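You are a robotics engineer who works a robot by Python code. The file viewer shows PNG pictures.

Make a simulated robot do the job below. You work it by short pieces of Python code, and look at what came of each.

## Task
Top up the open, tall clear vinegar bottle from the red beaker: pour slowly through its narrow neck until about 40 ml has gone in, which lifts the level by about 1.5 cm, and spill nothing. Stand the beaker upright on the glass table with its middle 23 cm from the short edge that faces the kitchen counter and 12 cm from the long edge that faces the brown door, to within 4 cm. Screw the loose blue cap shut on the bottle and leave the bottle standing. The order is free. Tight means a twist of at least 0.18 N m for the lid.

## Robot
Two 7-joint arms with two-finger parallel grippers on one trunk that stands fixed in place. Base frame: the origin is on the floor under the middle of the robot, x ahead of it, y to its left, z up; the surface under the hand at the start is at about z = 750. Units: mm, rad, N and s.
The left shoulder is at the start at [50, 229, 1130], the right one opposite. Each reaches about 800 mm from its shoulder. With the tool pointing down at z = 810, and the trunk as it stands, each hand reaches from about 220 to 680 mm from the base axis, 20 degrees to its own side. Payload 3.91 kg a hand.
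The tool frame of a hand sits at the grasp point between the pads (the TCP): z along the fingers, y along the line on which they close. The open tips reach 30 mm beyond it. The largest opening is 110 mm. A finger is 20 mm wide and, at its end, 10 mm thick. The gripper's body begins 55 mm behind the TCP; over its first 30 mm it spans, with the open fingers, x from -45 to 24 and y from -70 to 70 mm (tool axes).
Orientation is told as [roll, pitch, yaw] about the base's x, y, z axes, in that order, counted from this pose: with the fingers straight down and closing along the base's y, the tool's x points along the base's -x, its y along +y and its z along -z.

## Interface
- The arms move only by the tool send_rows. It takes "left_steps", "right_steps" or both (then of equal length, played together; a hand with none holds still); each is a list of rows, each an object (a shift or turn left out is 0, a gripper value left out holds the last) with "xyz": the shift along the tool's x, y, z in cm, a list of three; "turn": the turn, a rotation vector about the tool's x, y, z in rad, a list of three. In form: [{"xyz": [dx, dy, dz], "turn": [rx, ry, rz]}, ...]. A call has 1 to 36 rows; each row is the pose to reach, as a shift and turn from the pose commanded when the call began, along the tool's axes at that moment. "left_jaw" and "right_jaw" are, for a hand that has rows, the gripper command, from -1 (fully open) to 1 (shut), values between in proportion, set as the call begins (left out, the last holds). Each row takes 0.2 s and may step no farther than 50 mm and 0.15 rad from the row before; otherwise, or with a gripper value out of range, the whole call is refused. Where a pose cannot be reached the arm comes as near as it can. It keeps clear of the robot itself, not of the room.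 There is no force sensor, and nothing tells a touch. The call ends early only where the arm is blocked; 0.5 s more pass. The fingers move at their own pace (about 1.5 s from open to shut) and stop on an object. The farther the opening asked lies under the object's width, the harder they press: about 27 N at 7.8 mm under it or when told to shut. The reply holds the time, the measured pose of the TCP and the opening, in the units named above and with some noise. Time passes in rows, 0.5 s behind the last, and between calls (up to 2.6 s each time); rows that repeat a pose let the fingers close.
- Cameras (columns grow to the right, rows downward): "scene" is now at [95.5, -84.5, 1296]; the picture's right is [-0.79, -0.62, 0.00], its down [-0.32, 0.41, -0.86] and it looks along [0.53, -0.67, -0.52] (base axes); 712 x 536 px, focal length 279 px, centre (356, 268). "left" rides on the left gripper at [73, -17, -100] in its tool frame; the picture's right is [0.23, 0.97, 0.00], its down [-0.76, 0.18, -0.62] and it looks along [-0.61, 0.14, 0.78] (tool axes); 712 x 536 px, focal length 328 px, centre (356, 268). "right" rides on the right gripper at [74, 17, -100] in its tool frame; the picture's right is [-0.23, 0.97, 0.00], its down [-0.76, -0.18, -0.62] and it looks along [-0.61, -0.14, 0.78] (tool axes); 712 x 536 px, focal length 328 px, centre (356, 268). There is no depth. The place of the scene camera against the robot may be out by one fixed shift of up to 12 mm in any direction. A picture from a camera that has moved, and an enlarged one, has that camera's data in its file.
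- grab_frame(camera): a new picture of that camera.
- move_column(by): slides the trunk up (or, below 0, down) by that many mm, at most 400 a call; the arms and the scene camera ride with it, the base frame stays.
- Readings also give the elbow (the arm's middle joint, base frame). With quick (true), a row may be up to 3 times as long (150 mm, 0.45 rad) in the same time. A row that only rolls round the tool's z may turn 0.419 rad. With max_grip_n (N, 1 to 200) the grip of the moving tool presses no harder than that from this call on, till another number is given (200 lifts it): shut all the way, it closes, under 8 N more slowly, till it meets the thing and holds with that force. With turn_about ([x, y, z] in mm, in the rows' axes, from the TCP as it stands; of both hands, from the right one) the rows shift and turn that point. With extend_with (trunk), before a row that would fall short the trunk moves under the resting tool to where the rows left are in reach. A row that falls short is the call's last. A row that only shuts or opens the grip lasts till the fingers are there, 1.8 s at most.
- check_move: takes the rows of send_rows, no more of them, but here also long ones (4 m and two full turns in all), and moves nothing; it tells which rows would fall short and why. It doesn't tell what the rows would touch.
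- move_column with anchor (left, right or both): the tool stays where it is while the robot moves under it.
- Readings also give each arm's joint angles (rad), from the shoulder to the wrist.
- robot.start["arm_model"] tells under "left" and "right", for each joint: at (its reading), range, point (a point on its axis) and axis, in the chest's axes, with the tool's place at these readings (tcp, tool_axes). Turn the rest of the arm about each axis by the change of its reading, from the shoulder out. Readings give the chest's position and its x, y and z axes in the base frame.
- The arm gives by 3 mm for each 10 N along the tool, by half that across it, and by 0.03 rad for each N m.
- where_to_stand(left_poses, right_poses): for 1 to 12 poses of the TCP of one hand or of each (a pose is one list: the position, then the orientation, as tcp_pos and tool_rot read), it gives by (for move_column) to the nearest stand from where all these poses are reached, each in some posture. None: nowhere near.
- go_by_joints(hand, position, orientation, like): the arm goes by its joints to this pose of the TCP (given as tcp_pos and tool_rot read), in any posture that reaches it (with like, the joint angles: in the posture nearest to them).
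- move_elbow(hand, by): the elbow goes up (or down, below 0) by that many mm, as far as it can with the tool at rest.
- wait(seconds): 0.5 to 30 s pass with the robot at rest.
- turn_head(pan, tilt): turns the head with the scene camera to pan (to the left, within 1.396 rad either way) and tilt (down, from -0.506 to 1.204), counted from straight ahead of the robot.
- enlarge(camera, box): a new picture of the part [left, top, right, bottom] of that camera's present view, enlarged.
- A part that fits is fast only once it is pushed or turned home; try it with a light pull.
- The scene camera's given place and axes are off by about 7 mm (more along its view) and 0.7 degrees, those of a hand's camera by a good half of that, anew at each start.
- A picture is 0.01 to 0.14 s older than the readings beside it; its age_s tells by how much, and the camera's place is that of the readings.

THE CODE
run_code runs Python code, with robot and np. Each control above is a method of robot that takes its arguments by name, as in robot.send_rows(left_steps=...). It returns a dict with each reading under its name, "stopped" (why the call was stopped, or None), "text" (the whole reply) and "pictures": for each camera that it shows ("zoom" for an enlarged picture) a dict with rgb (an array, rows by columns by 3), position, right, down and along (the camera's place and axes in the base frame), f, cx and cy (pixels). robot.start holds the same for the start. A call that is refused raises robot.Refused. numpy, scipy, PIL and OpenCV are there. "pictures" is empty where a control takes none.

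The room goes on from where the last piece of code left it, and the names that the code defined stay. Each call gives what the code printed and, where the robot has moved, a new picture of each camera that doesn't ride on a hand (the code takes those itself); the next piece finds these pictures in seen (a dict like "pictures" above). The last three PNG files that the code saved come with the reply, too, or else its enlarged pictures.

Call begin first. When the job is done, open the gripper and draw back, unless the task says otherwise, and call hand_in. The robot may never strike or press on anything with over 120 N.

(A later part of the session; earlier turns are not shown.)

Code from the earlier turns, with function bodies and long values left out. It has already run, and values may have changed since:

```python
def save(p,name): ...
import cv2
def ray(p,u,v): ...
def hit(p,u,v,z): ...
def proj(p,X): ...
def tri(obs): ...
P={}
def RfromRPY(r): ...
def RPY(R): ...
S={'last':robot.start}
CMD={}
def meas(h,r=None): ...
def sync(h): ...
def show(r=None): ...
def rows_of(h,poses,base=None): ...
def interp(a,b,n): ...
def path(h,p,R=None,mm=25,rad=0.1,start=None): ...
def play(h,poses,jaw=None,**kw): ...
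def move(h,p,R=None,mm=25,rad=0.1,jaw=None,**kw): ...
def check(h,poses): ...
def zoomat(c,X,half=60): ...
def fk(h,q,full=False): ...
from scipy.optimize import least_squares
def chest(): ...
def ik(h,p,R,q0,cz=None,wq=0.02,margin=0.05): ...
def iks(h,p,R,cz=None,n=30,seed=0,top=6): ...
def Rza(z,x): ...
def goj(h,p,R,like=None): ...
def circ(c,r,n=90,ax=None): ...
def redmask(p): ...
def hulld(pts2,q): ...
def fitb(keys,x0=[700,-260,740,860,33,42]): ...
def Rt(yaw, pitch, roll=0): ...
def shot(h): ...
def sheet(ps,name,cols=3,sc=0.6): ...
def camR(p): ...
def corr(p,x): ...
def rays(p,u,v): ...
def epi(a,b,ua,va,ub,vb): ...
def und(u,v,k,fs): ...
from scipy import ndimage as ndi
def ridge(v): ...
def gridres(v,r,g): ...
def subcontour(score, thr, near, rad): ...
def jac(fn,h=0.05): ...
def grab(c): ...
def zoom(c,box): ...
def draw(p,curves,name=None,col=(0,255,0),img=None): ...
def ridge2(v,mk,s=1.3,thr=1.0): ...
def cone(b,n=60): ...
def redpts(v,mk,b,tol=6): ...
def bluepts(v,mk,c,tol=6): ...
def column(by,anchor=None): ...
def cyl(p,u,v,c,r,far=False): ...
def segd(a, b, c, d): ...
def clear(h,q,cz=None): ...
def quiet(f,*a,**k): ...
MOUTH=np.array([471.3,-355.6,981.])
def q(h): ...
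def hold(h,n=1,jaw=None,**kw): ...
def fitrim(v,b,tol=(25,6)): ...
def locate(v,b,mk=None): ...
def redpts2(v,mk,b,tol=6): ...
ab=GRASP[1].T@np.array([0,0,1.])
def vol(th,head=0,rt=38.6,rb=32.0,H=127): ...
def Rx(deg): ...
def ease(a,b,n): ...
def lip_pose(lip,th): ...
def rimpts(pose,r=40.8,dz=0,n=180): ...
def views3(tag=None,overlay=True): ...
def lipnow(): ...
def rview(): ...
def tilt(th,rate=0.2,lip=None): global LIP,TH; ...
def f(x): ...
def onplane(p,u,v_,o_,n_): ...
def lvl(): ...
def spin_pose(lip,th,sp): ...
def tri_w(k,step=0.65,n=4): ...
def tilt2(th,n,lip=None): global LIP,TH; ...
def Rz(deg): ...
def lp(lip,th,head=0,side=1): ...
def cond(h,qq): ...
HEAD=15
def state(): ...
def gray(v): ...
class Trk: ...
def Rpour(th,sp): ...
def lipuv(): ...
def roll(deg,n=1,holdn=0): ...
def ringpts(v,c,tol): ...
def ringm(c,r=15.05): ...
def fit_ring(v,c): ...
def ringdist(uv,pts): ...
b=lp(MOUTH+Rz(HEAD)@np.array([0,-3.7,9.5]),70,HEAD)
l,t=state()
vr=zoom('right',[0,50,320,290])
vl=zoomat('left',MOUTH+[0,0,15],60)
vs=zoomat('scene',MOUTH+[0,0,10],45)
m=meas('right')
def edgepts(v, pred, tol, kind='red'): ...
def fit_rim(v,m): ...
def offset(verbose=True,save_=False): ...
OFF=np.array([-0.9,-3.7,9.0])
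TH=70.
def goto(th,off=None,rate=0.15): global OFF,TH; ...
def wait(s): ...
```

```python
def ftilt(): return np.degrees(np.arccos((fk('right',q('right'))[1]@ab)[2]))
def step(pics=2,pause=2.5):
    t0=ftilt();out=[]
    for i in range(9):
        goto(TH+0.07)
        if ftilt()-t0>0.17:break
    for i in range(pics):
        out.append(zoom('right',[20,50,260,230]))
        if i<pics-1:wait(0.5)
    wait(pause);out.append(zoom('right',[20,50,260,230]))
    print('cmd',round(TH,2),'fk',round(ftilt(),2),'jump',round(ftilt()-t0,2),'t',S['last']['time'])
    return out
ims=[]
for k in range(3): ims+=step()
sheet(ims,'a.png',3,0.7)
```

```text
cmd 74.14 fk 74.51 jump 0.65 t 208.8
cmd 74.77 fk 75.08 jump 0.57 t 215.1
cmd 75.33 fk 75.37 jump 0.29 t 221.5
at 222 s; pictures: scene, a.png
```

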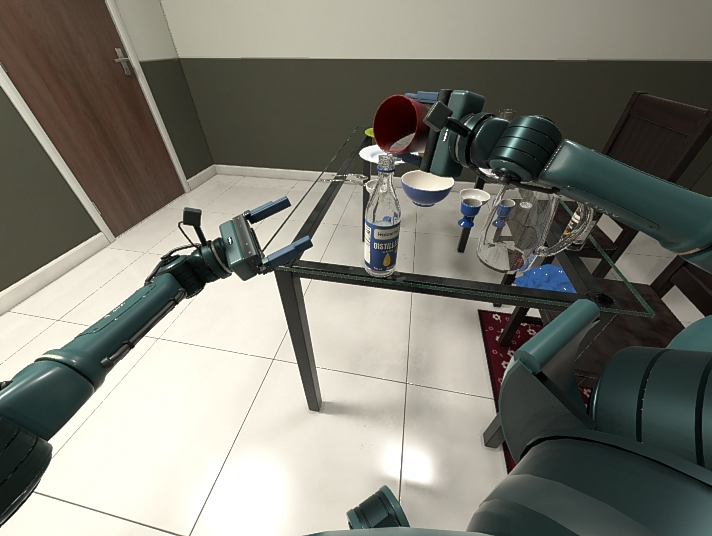

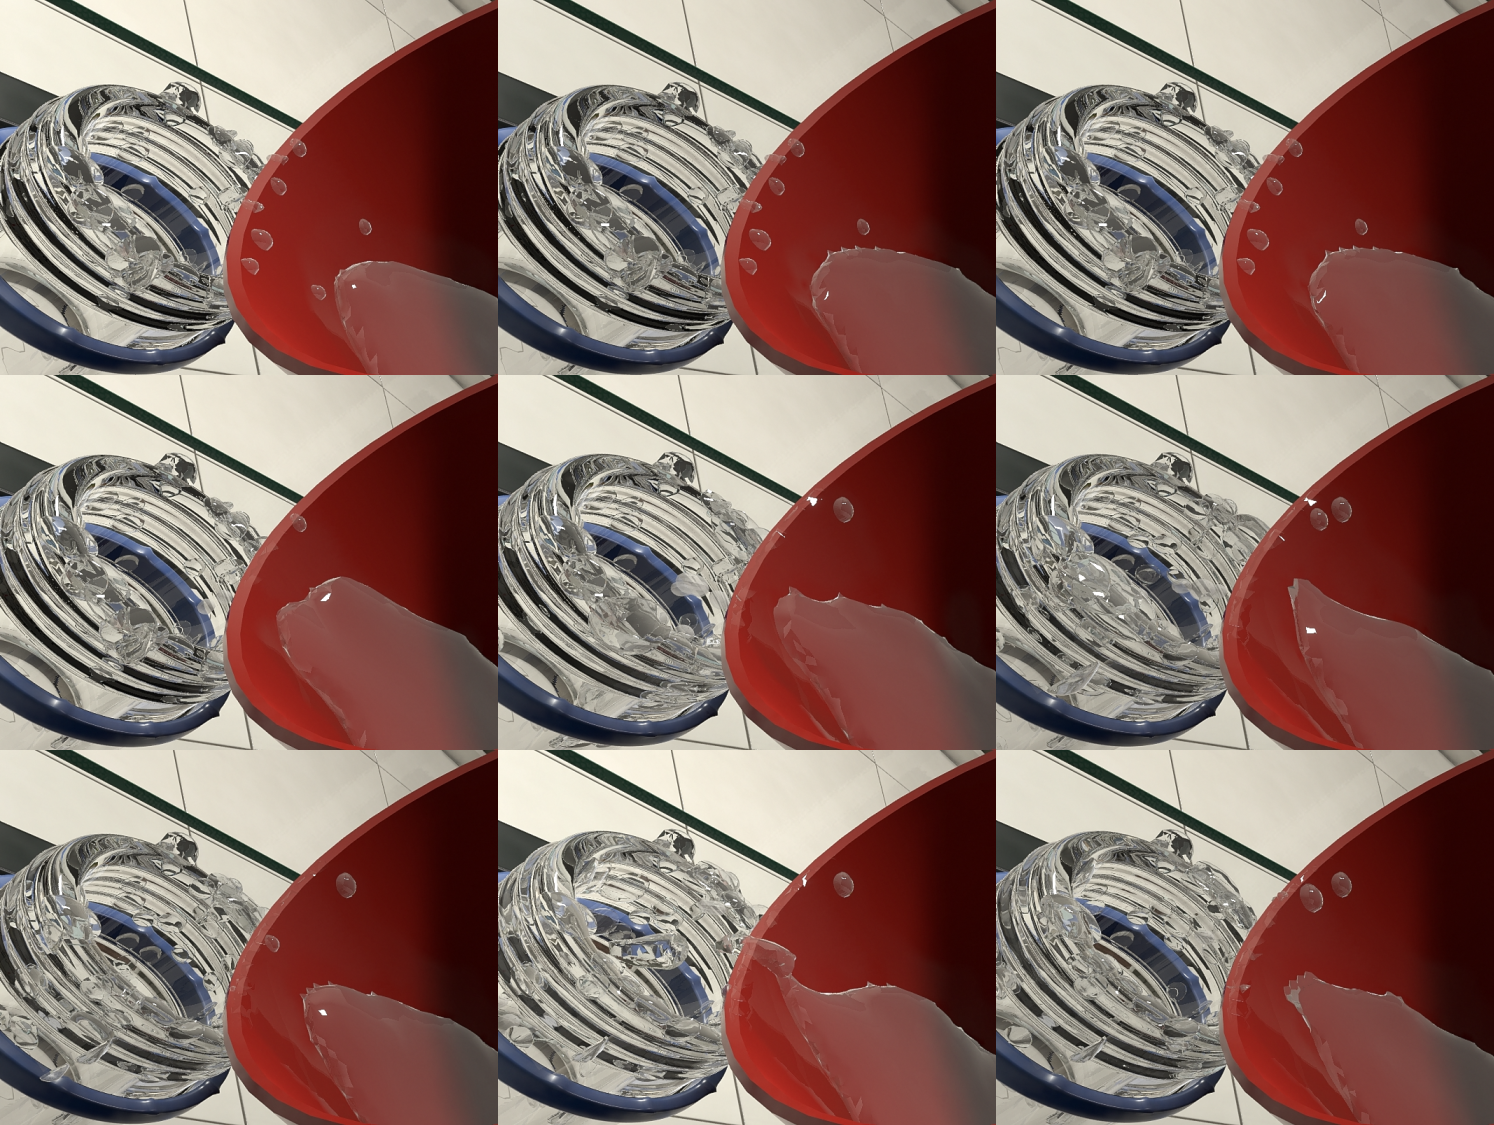

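```python
def survey():
    a=zoomat('left',[471,-356,850],45);P['lvX']=a
    sheet([zoomat('left',[471,-356,940],70),a],'a.png',2,1.0)
    sheet([zoomat('scene',[471,-356,950],45),zoomat('scene',[471,-356,770],55)],'b.png',2,1.0)
    sheet([zoomat('left',[471,-356,780],70),zoom('right',[0,70,280,400])],'c.png',2,1.0)
survey()
```

```text
at 226 s; pictures: a.png, b.png, c.png
```

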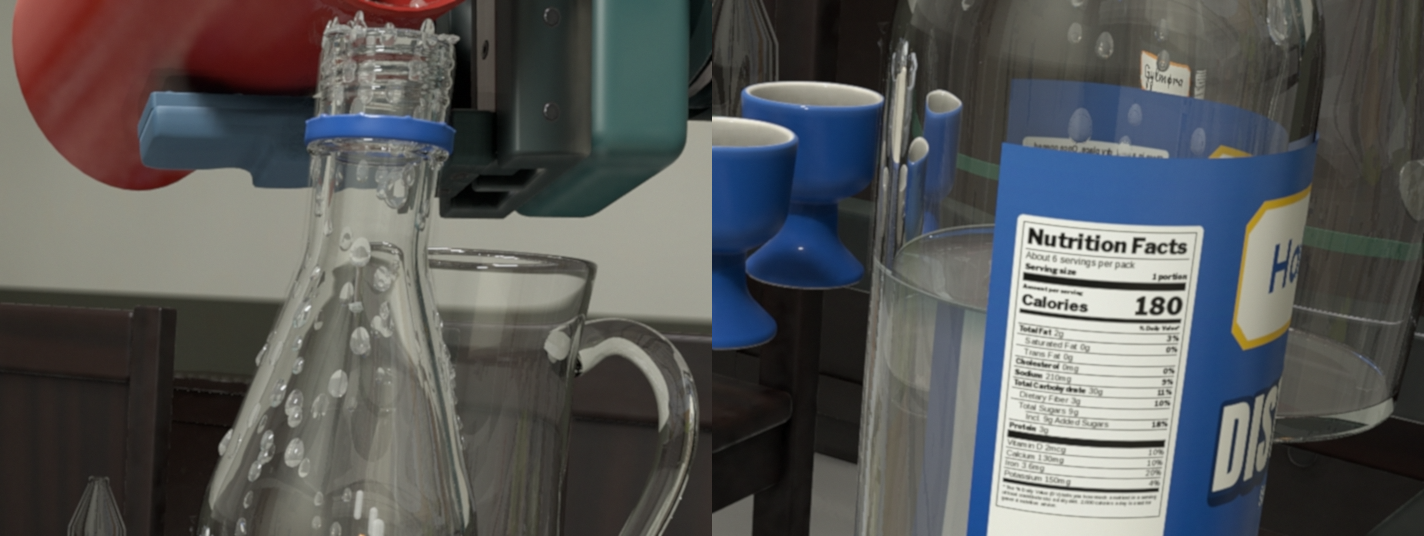

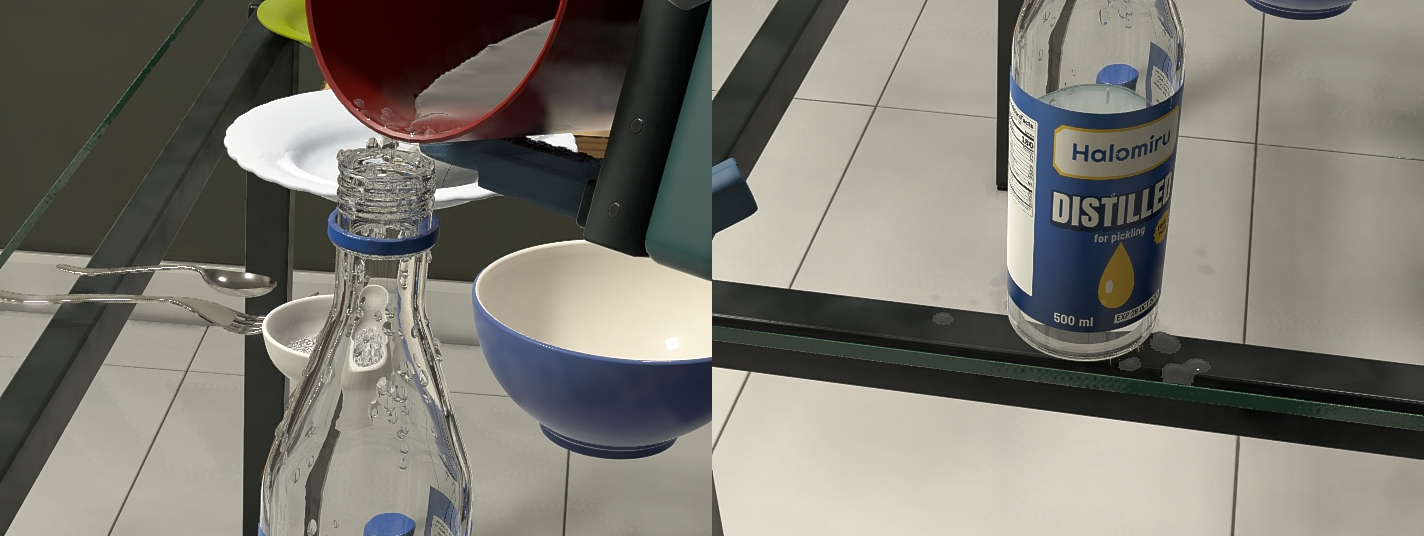

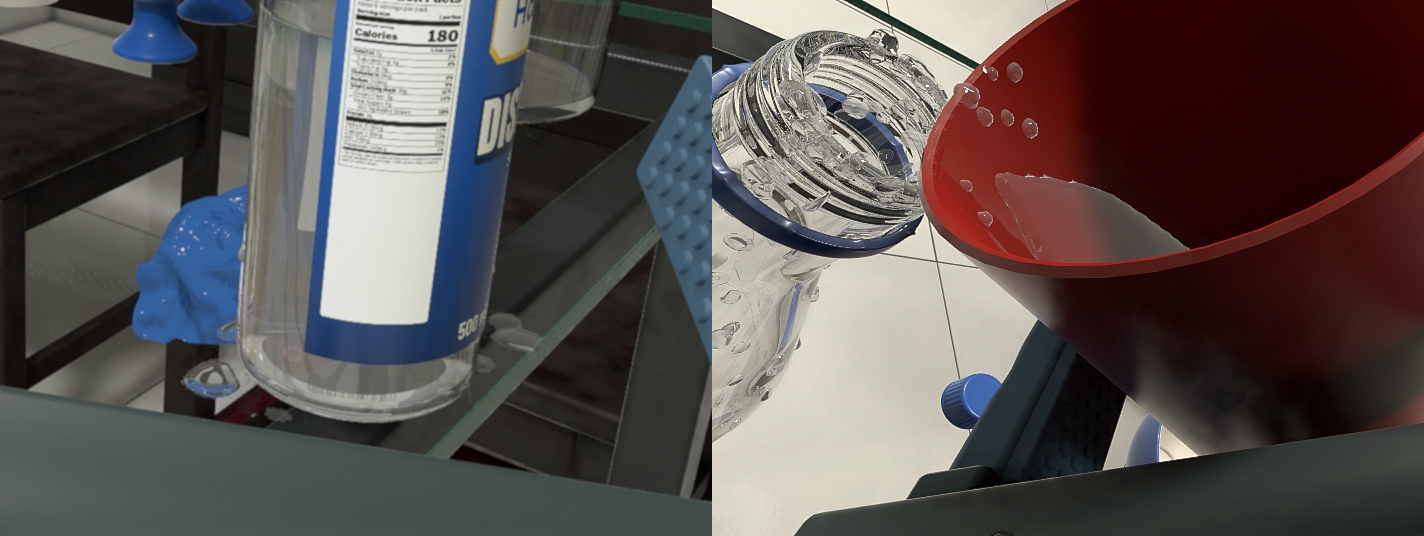

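```python
ims=[]
for k in range(9):
    ims.append(zoom('right',[60,70,300,250]));wait(0.5 if k<5 else 1.5);print(S['last']['time'],q('right'))
sheet(ims,'a.png',3,0.7)
save(zoomat('left',[471,-356,850],45),'b.png')
```

```text
229.5 [ 2.374  1.772 -2.136  2.187 -2.527  0.555 -0.403]
230.1 [ 2.374  1.772 -2.136  2.187 -2.527  0.555 -0.403]
230.8 [ 2.374  1.772 -2.136  2.187 -2.527  0.555 -0.403]
231.4 [ 2.374  1.772 -2.136  2.187 -2.527  0.555 -0.403]
232.1 [ 2.374  1.772 -2.136  2.187 -2.527  0.555 -0.403]
233.7 [ 2.374  1.772 -2.136  2.187 -2.527  0.555 -0.403]
235.4 [ 2.374  1.772 -2.136  2.187 -2.527  0.555 -0.403]
237.0 [ 2.374  1.772 -2.136  2.187 -2.527  0.555 -0.403]
238.5 [ 2.374  1.772 -2.136  2.187 -2.527  0.555 -0.403]
at 239 s; pictures: scene, a.png, b.png
```

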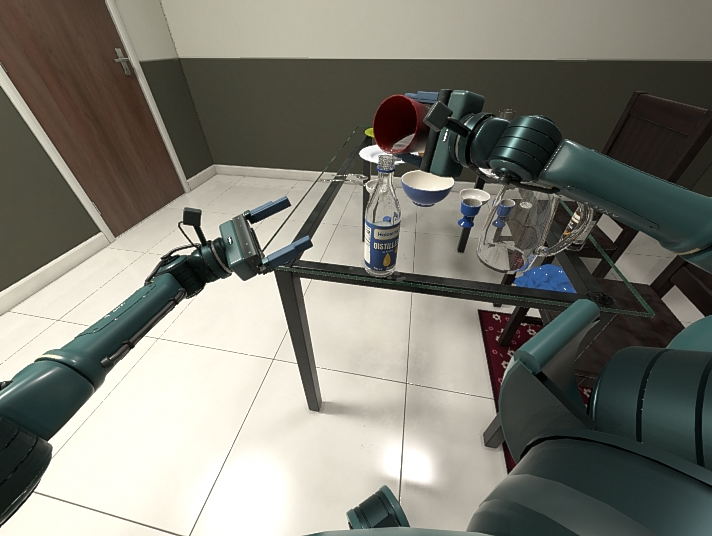

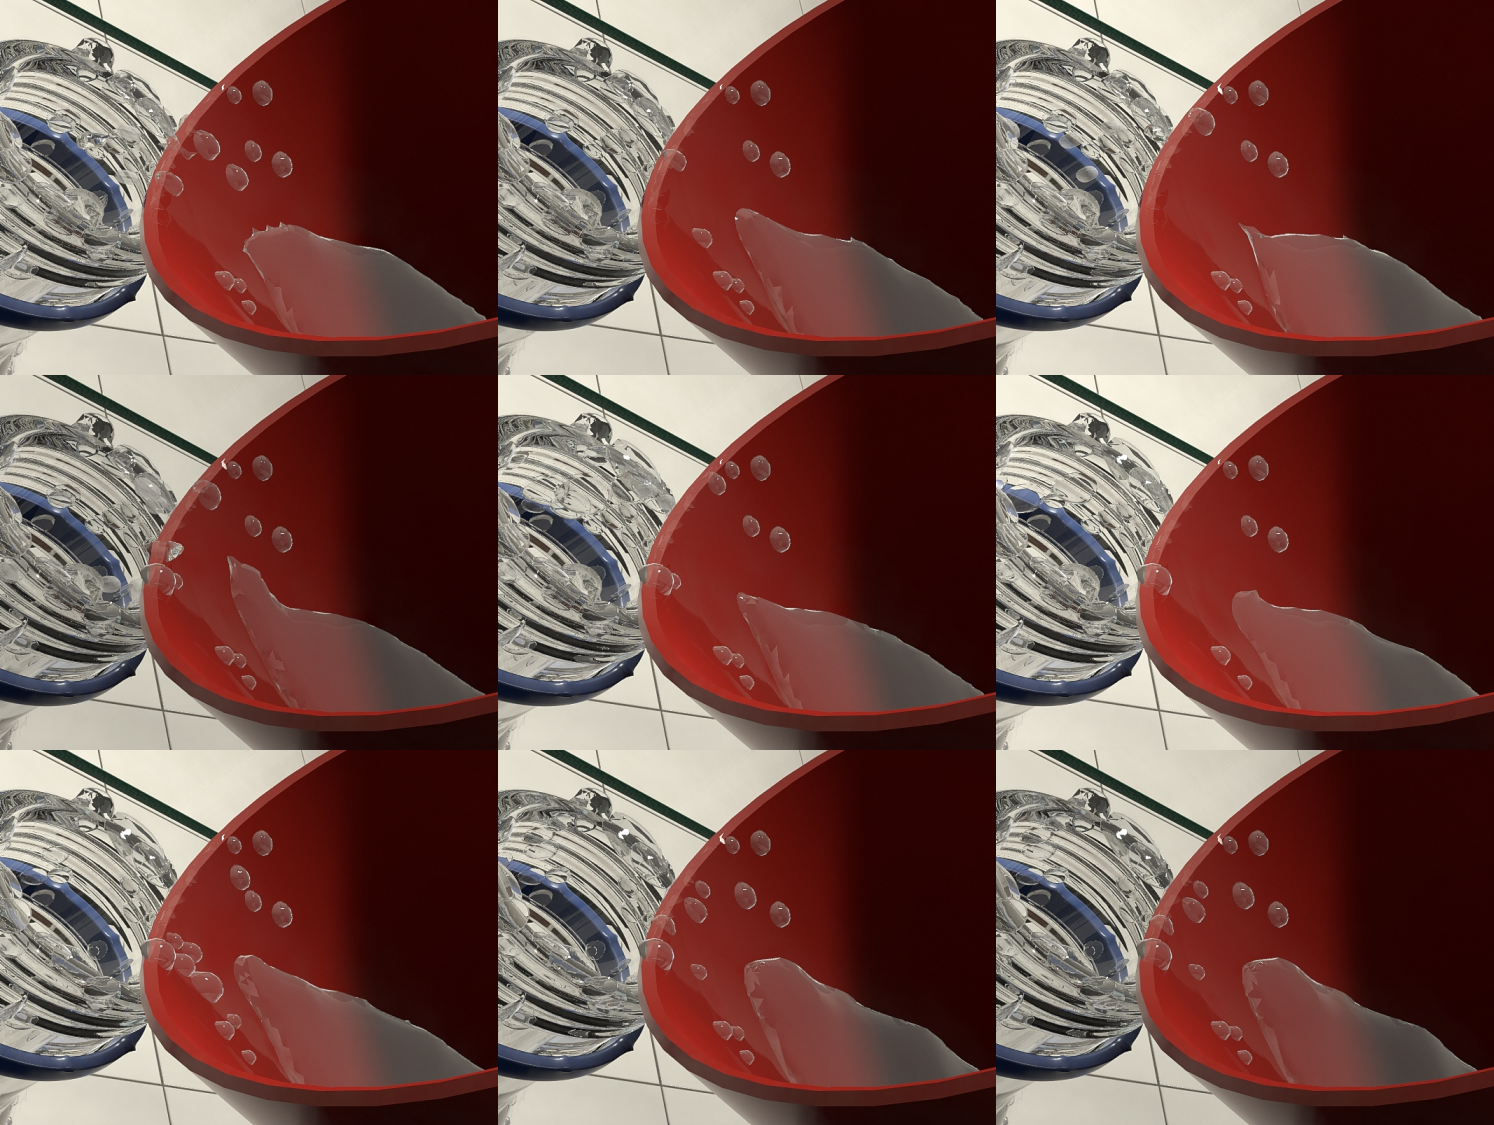

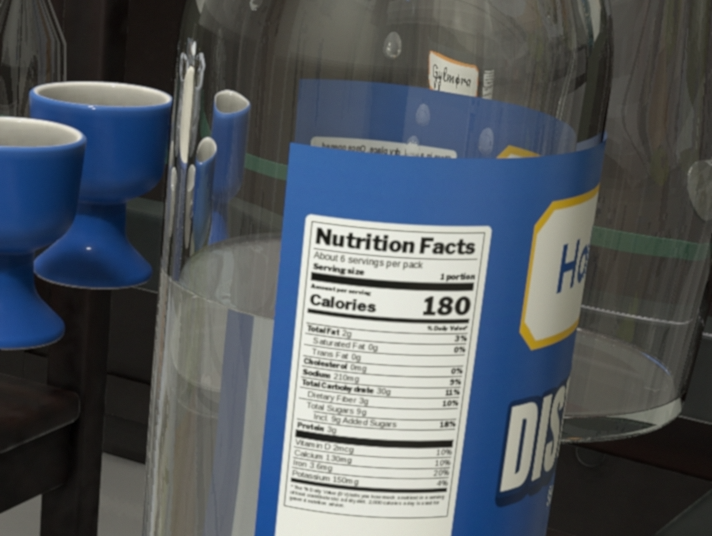

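```python
print(cyl(P['lvC'],272,319,MOUTH,30))
survey()
```

```text
[ 490.7566863  -332.76499709  848.13533665]
at 239 s; pictures: a.png, b.png, c.png
```

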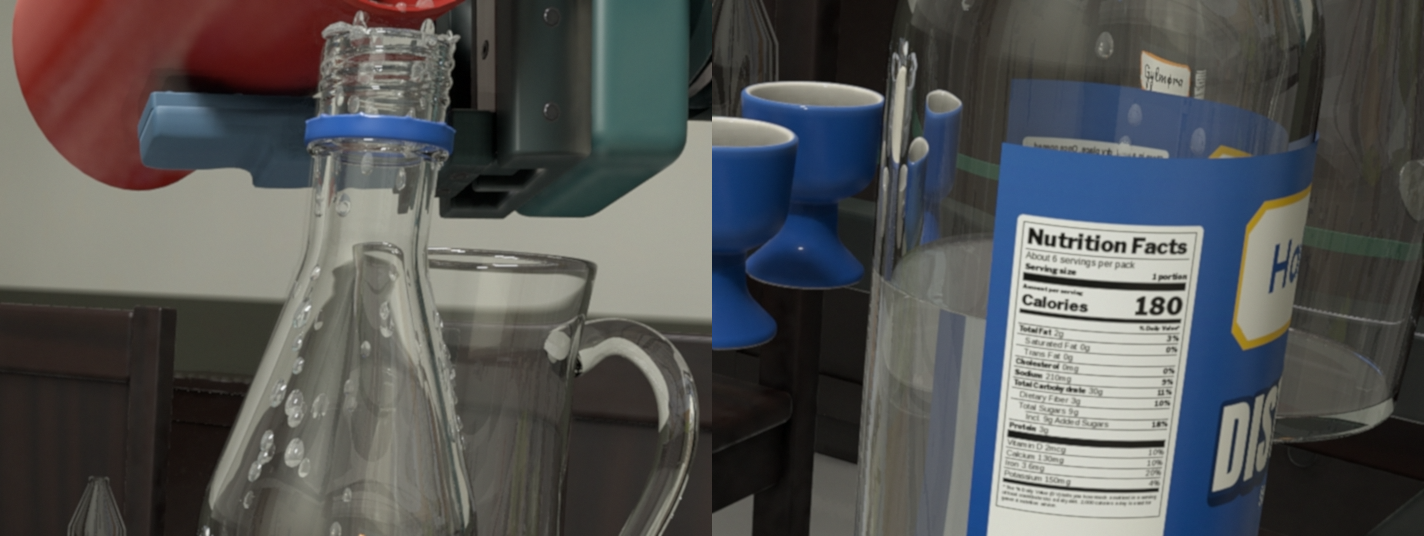

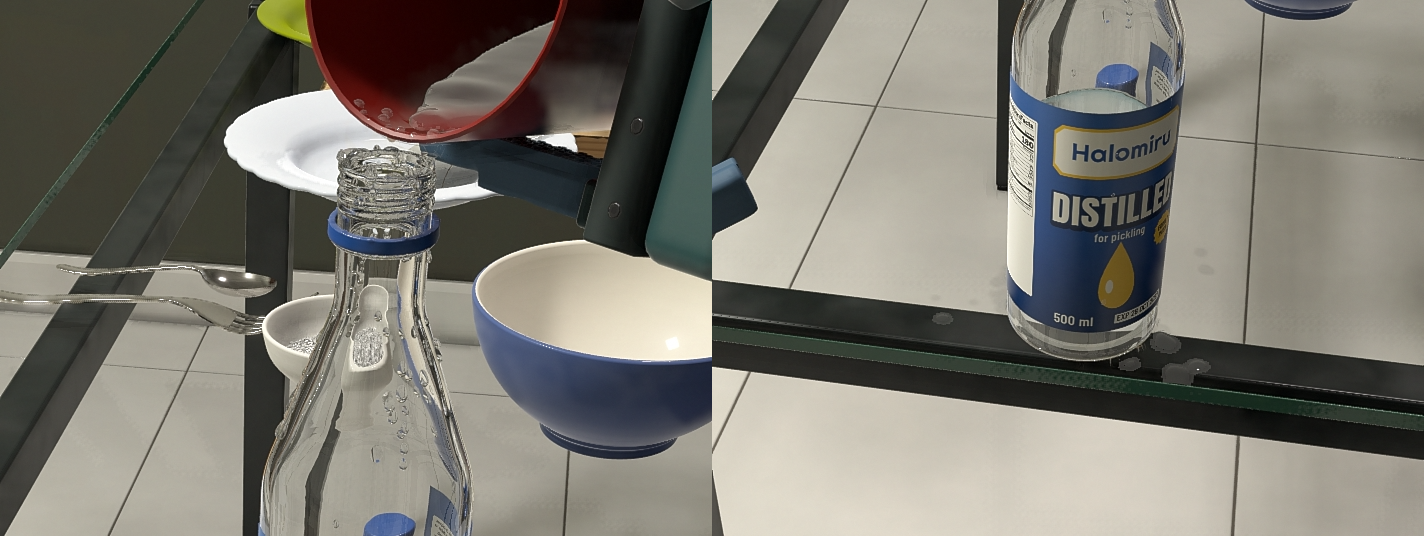

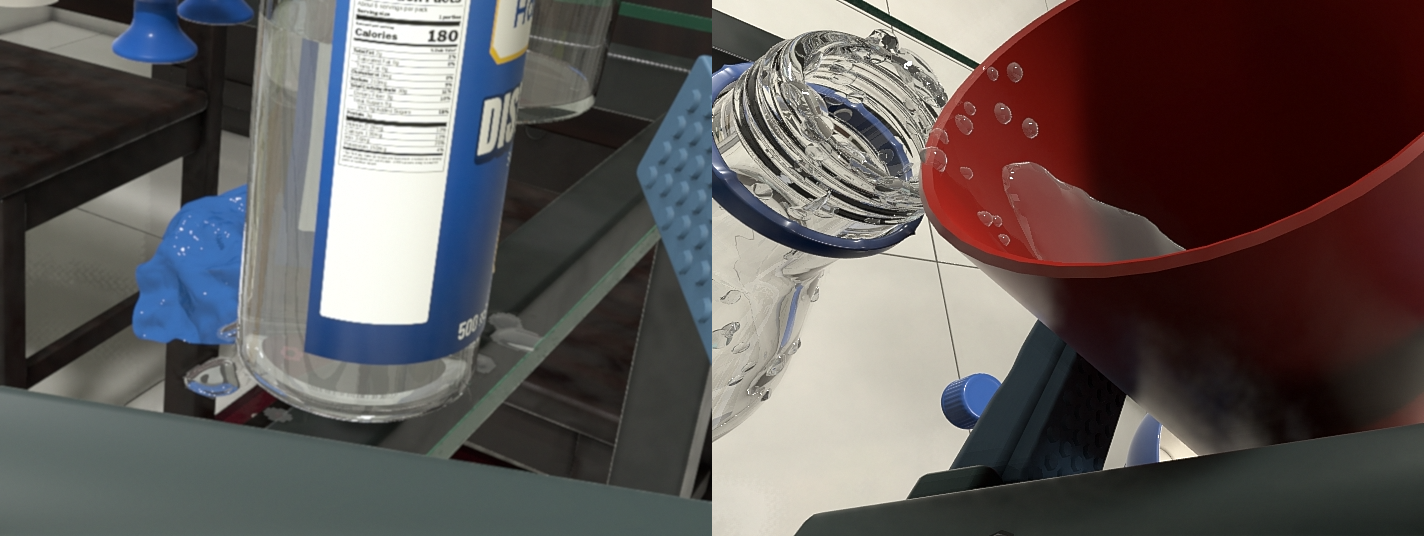

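```python
rel=offset()
def series(n,dt=0.5):
    out=[]
    for k in range(n):
        out.append(zoom('right',[60,70,300,250]));wait(dt)
    return out
goto(TH,OFF+[0,-0.6,-1.2])
ims=series(3)
def jump():
    t0=ftilt()
    for i in range(9):
        goto(TH+0.07)
        if ftilt()-t0>0.17:break
    print('cmd',round(TH,2),'fk',round(ftilt(),2),'jump',round(ftilt()-t0,2),'t',S['last']['time'])
print(ftilt());jump()
ims+=series(6)
sheet(ims,'a.png',3,0.7)
rel=offset()
```

```text
[ 0.3 -5.   6.4] dir [ 0.73 -0.13 -0.67] ring 0.1 173 rim [ 0.5 -1.1 -0.3] 0.09 167
   [-0.9 -4.6  4.5] dir [-0.55 -0.82  0.19] ring 0.1 204 rim [-2.2 -0.2 -1.4] 0.05 43
   [-2.9  0.2  6.1] dir [ 0.54 -0.78 -0.31] ring 0.05 171 rim [-8.1 -2.6 -2.2] 0.08 141
lip-mouth (across, along, up) [ 0.2 -4.6  4.9] tilt 75.38
75.3948105880693
cmd 75.47 fk 75.79 jump 0.39 t 241.6
   [ 0.9 -5.1  5.8] dir [ 0.73 -0.14 -0.67] ring 0.09 199 rim [0.7 0.3 0.1] 0.08 167
   [-1.5 -5.2  3.8] dir [-0.54 -0.82  0.19] ring 0.1 200 rim [-2.6 -0.1 -0.8] 0.09 43
   [-2.7 -0.1  5.3] dir [ 0.54 -0.78 -0.31] ring 0.05 169 rim [-8.  -1.8 -1.8] 0.07 138
lip-mouth (across, along, up) [ 0.2 -4.5  4.3] tilt 75.77
at 245 s; pictures: scene, a.png
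```

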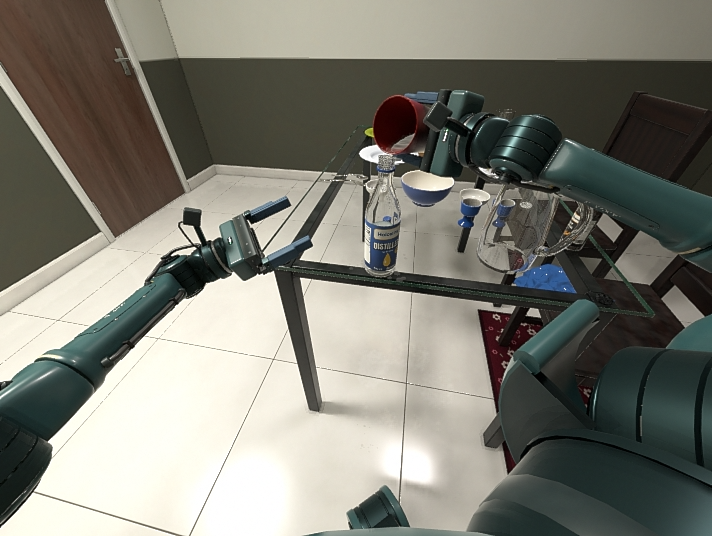

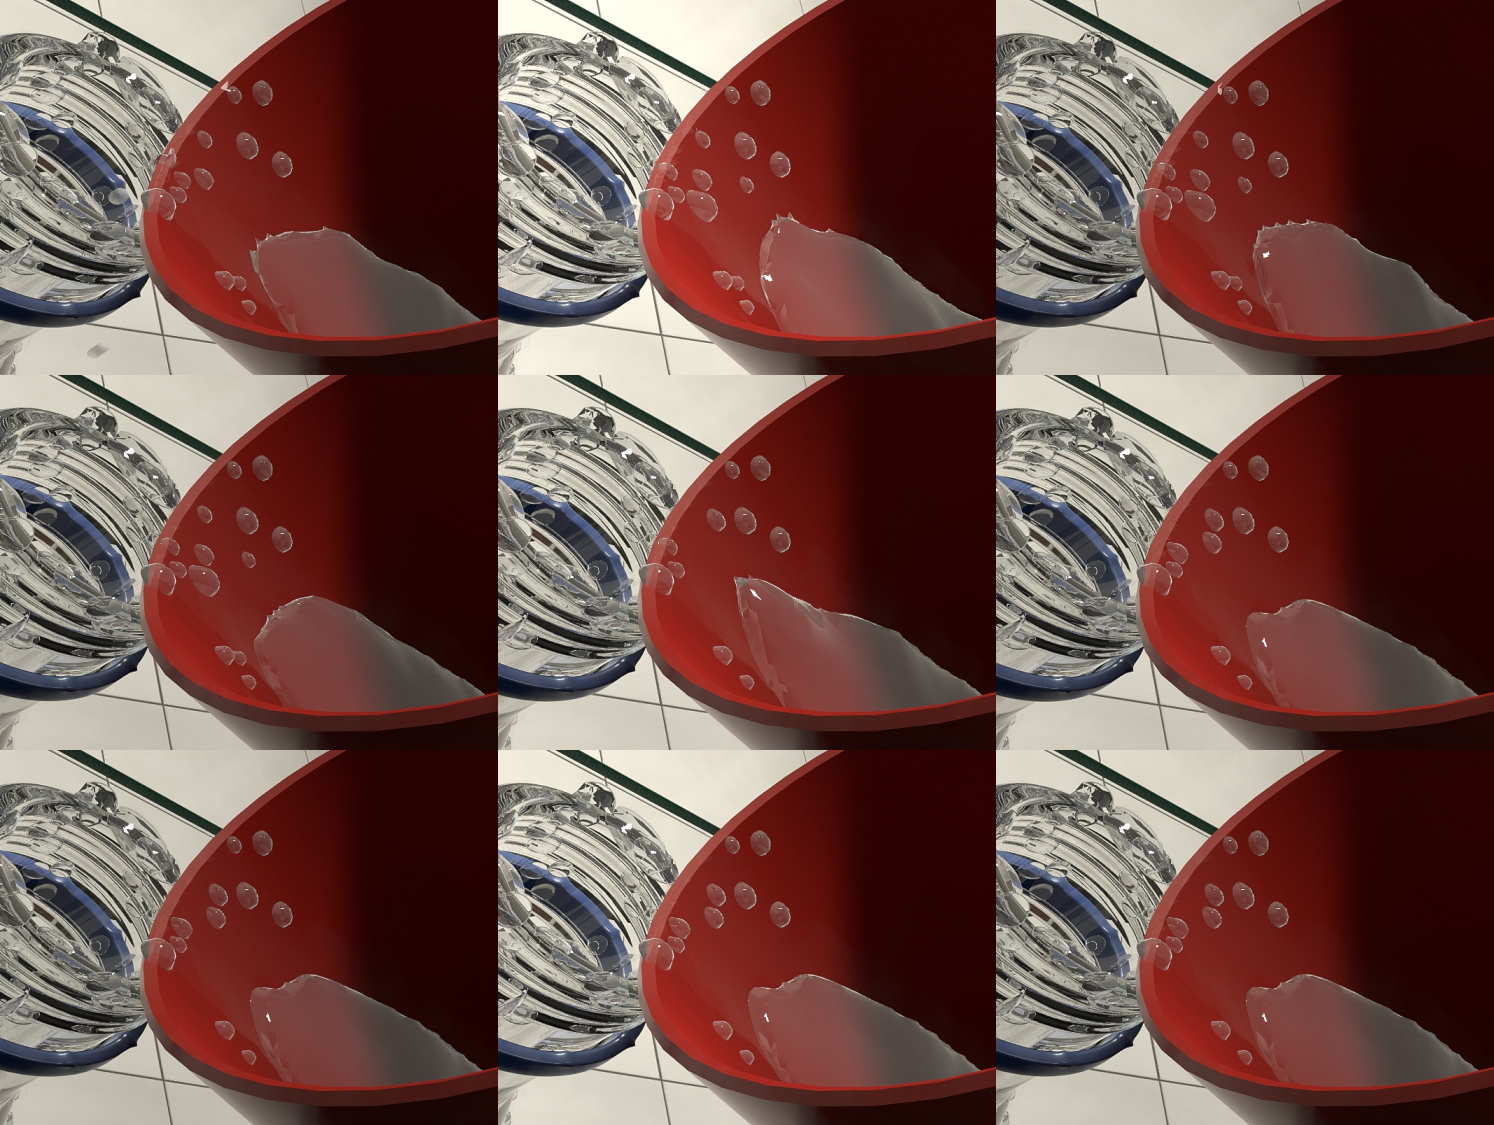

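```python
def diffn(a,b):
    d=np.abs(cv2.GaussianBlur(a['rgb'].astype(np.float32),(0,0),1.5)-cv2.GaussianBlur(b['rgb'].astype(np.float32),(0,0),1.5)).max(2)
    red=(a['rgb'][...,0].astype(int)-a['rgb'][...,1]>12);red[:,:260]=False
    return int(((d>14)&red).sum())
def settle(maxn=8,dt=1.0):
    out=[zoom('right',[60,70,300,250])];ds=[]
    for k in range(maxn):
        wait(dt);out.append(zoom('right',[60,70,300,250]));ds.append(diffn(out[-1],out[-2]))
        if ds[-1]<60:break
    print('  diffs',ds);return out
ims=[]
for k in range(2):
    jump();o=settle();ims+=[o[0],o[len(o)//2],o[-1]]
sheet(ims,'a.png',3,0.7)
sheet([zoomat('left',[471,-356,940],70),zoomat('left',[471,-356,850],45)],'b.png',2,1.0)
sheet([zoomat('left',[471,-356,780],70),zoomat('scene',[471,-356,770],55)],'c.png',2,1.0)
```

```text
cmd 75.89 fk 75.99 jump 0.2 t 247.4
  diffs [16469, 10663, 224, 246, 46212, 239, 0]
cmd 76.24 fk 76.46 jump 0.36 t 256.4
  diffs [4274, 168, 23]
at 260 s; pictures: scene, a.png, b.png, c.png
```

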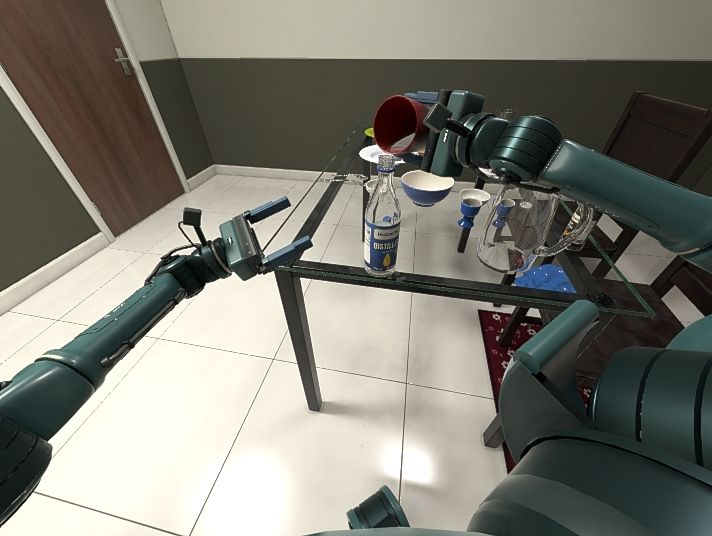

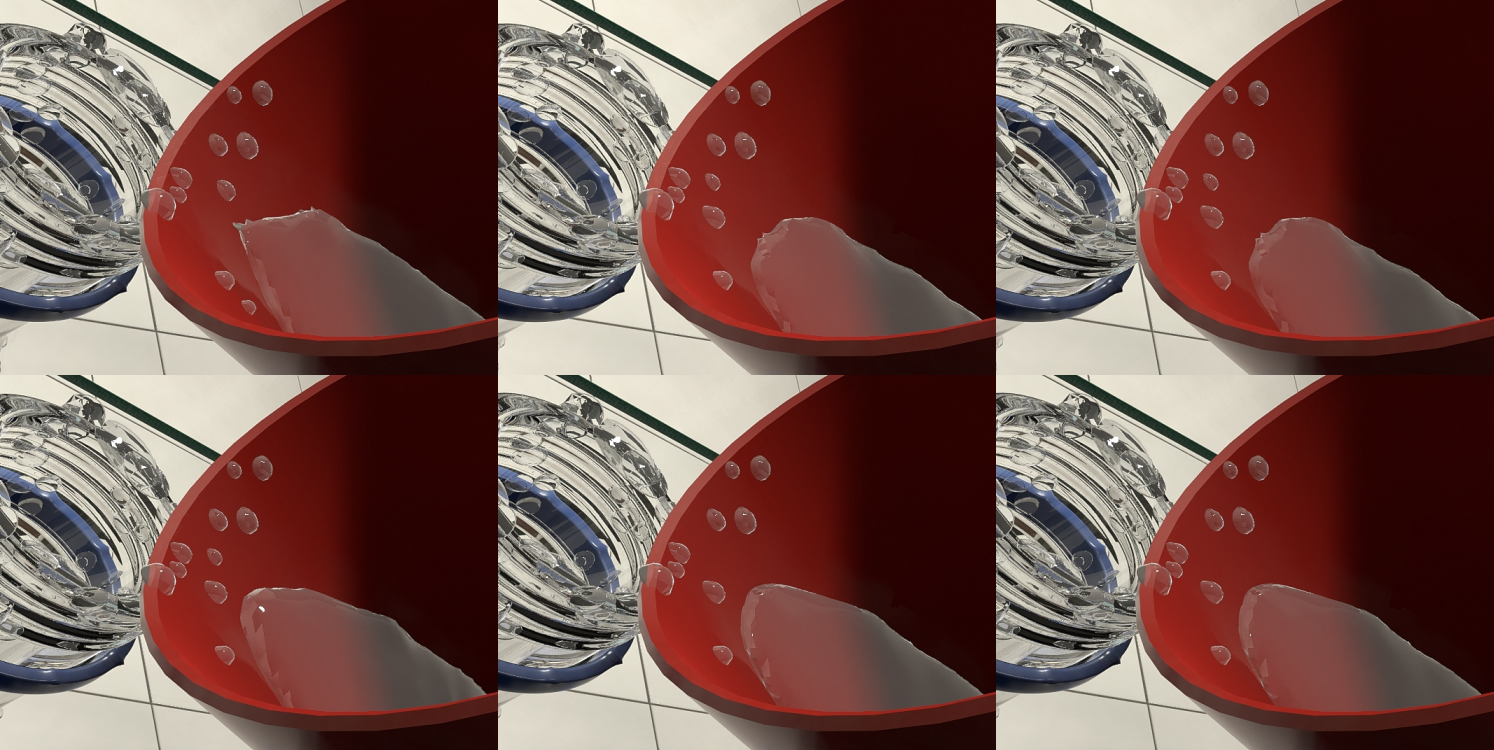

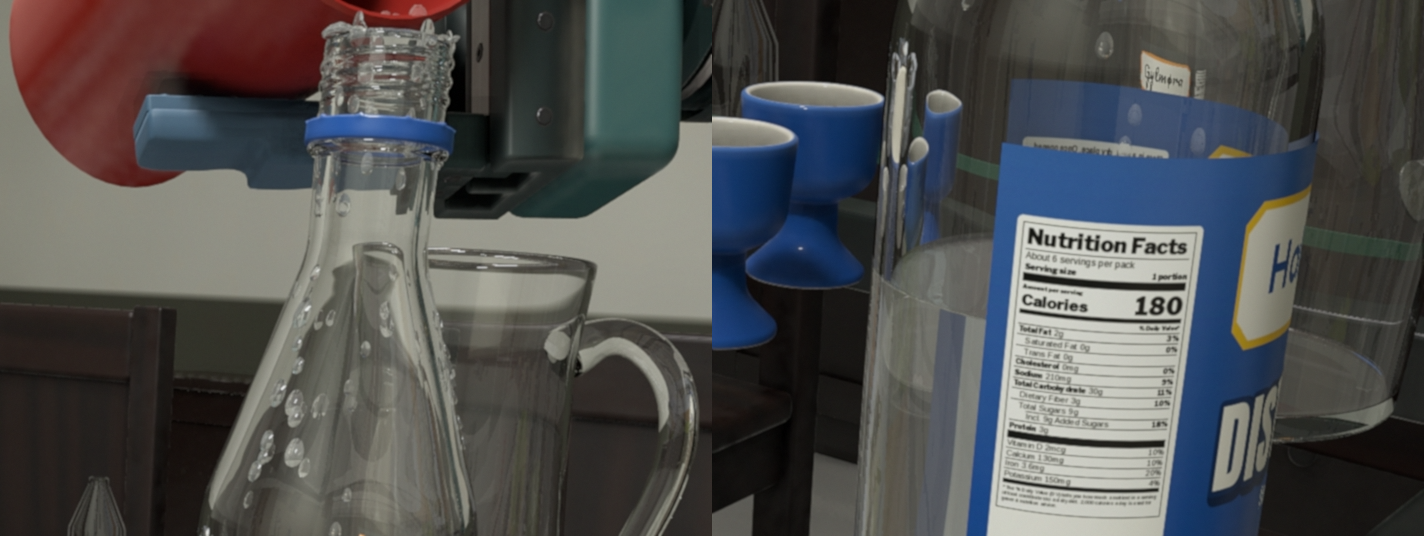

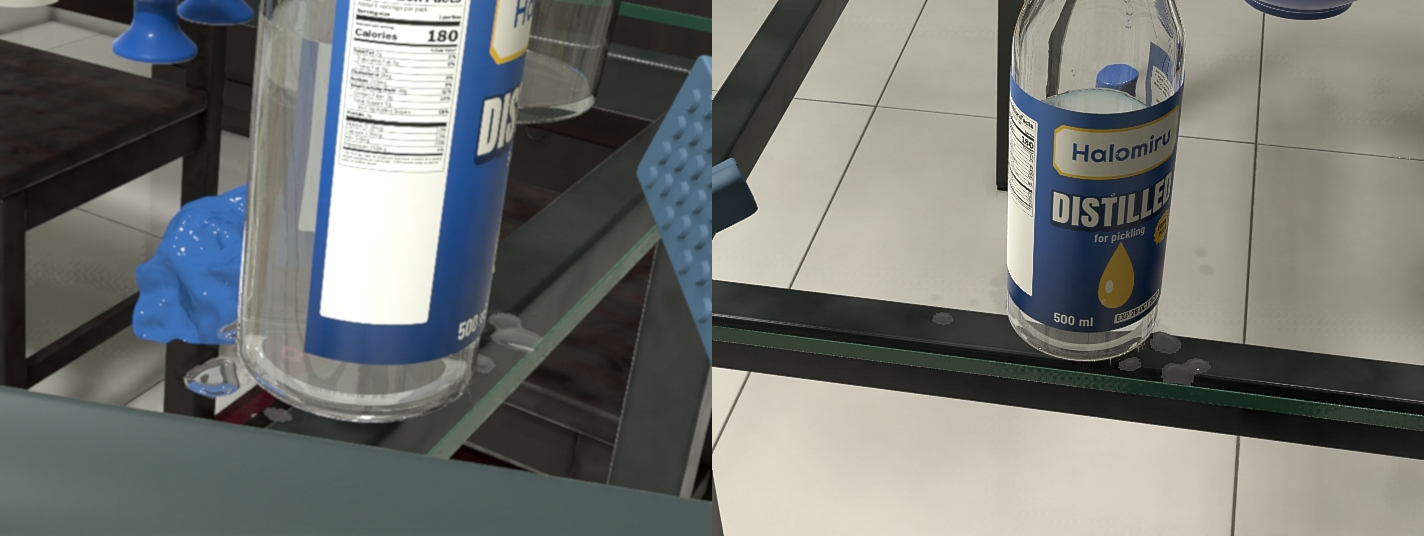

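```python
rel=offset();print(OFF)
def recentre(rel,want=(0,-4.2,4.3)):
    d=np.array(want)-rel;d[np.abs(d)<0.6]=0
    if np.abs(d).max()>0: goto(TH,OFF+d);wait(1.0);return offset(False)
    return rel
rel=recentre(rel)
def pulse(a,top=2):
    n=int(np.ceil(a/0.2));ths=list(TH+a*np.arange(1,n+1)/n)+[TH+a]*top+list(TH+a*np.arange(n-1,-1,-1)/n)
    play('right',[lp(MOUTH+Rz(HEAD)@OFF,t,HEAD) for t in ths]);print('after pulse fk',round(ftilt(),2),'t',S['last']['time'])
pulse(0.9)
ims=series(3)
sheet(ims,'a.png',3,0.7)
sheet([zoomat('left',[471,-356,940],70),zoomat('left',[471,-356,850],45)],'b.png',2,1.0)
```

```text
[ 0.3 -6.   4. ] dir [ 0.74 -0.14 -0.66] ring 0.04 102 rim [-0.2 -1.  -1.1] 0.08 167
   [-1.1 -6.2  3.2] dir [-0.54 -0.82  0.19] ring 0.11 193 rim [-3.2 -0.1 -1.7] 0.07 45
   [-2.6 -1.6  5. ] dir [ 0.54 -0.78 -0.31] ring 0.05 166 rim [-9.1 -2.4 -2.4] 0.07 135
lip-mouth (across, along, up) [-0.1 -5.7  3.5] tilt 76.43
[-0.9 -4.3  7.8]
lip-mouth (across, along, up) [ 0.1 -4.2  5.1] tilt 76.43
after pulse fk 76.38 t 266.0
at 269 s; pictures: scene, a.png, b.png
```

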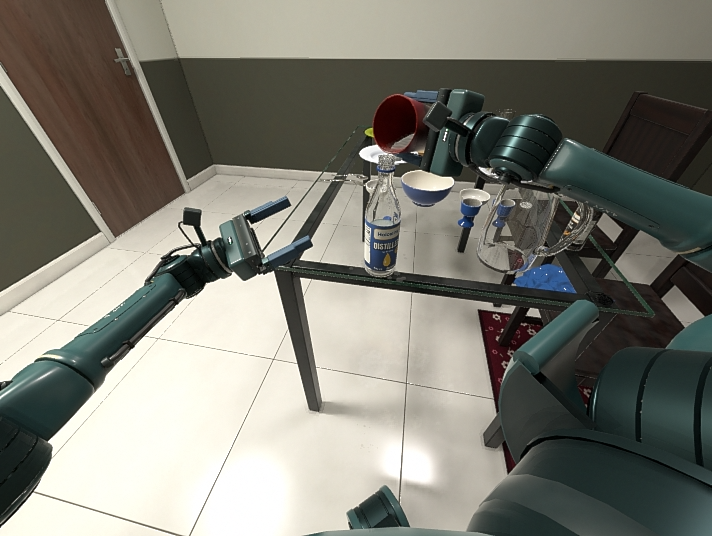

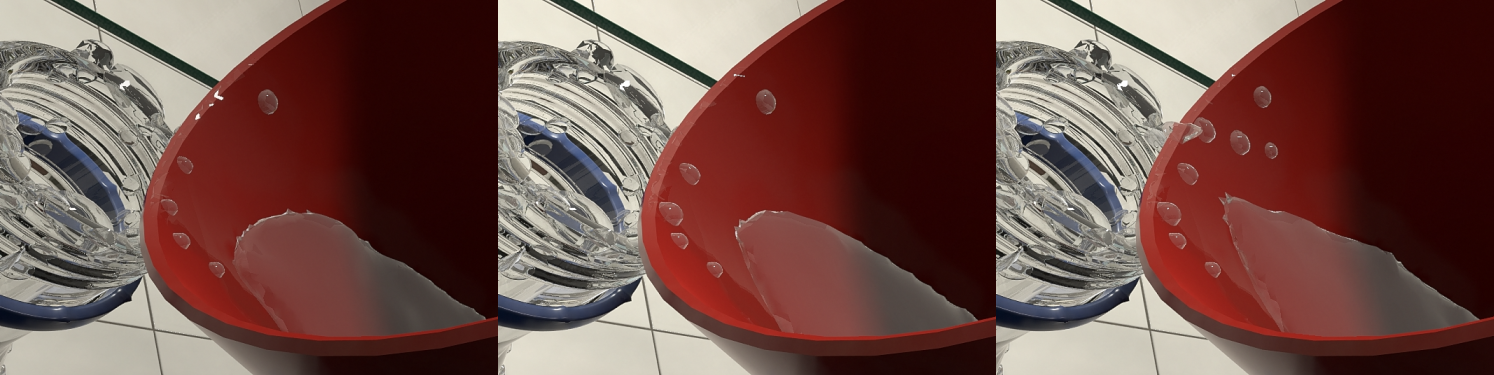

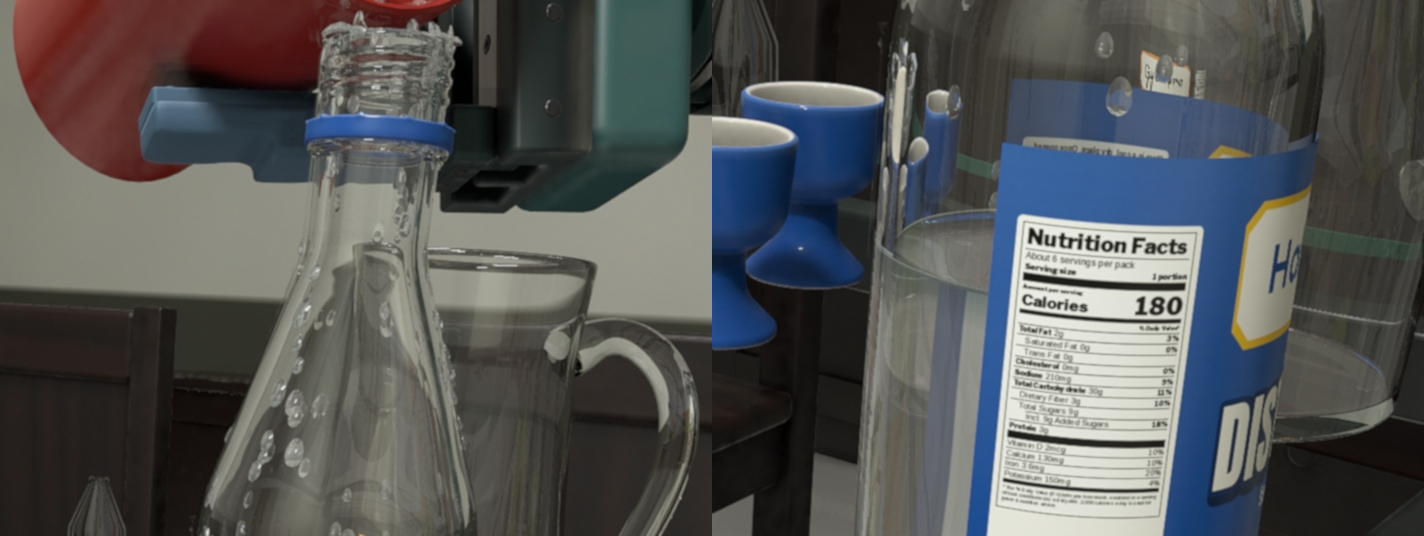

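```python
ims=series(3,0.7);jump();ims+=series(6,0.7)
sheet(ims,'a.png',3,0.7)
sheet([zoomat('left',[471,-356,940],70),zoomat('left',[471,-356,850],45)],'b.png',2,1.0)
sheet([zoomat('left',[471,-356,780],70),zoomat('scene',[471,-356,770],55)],'c.png',2,1.0)
```

```text
cmd 76.52 fk 76.75 jump 0.37 t 273.6
at 281 s; pictures: scene, a.png, b.png, c.png
```

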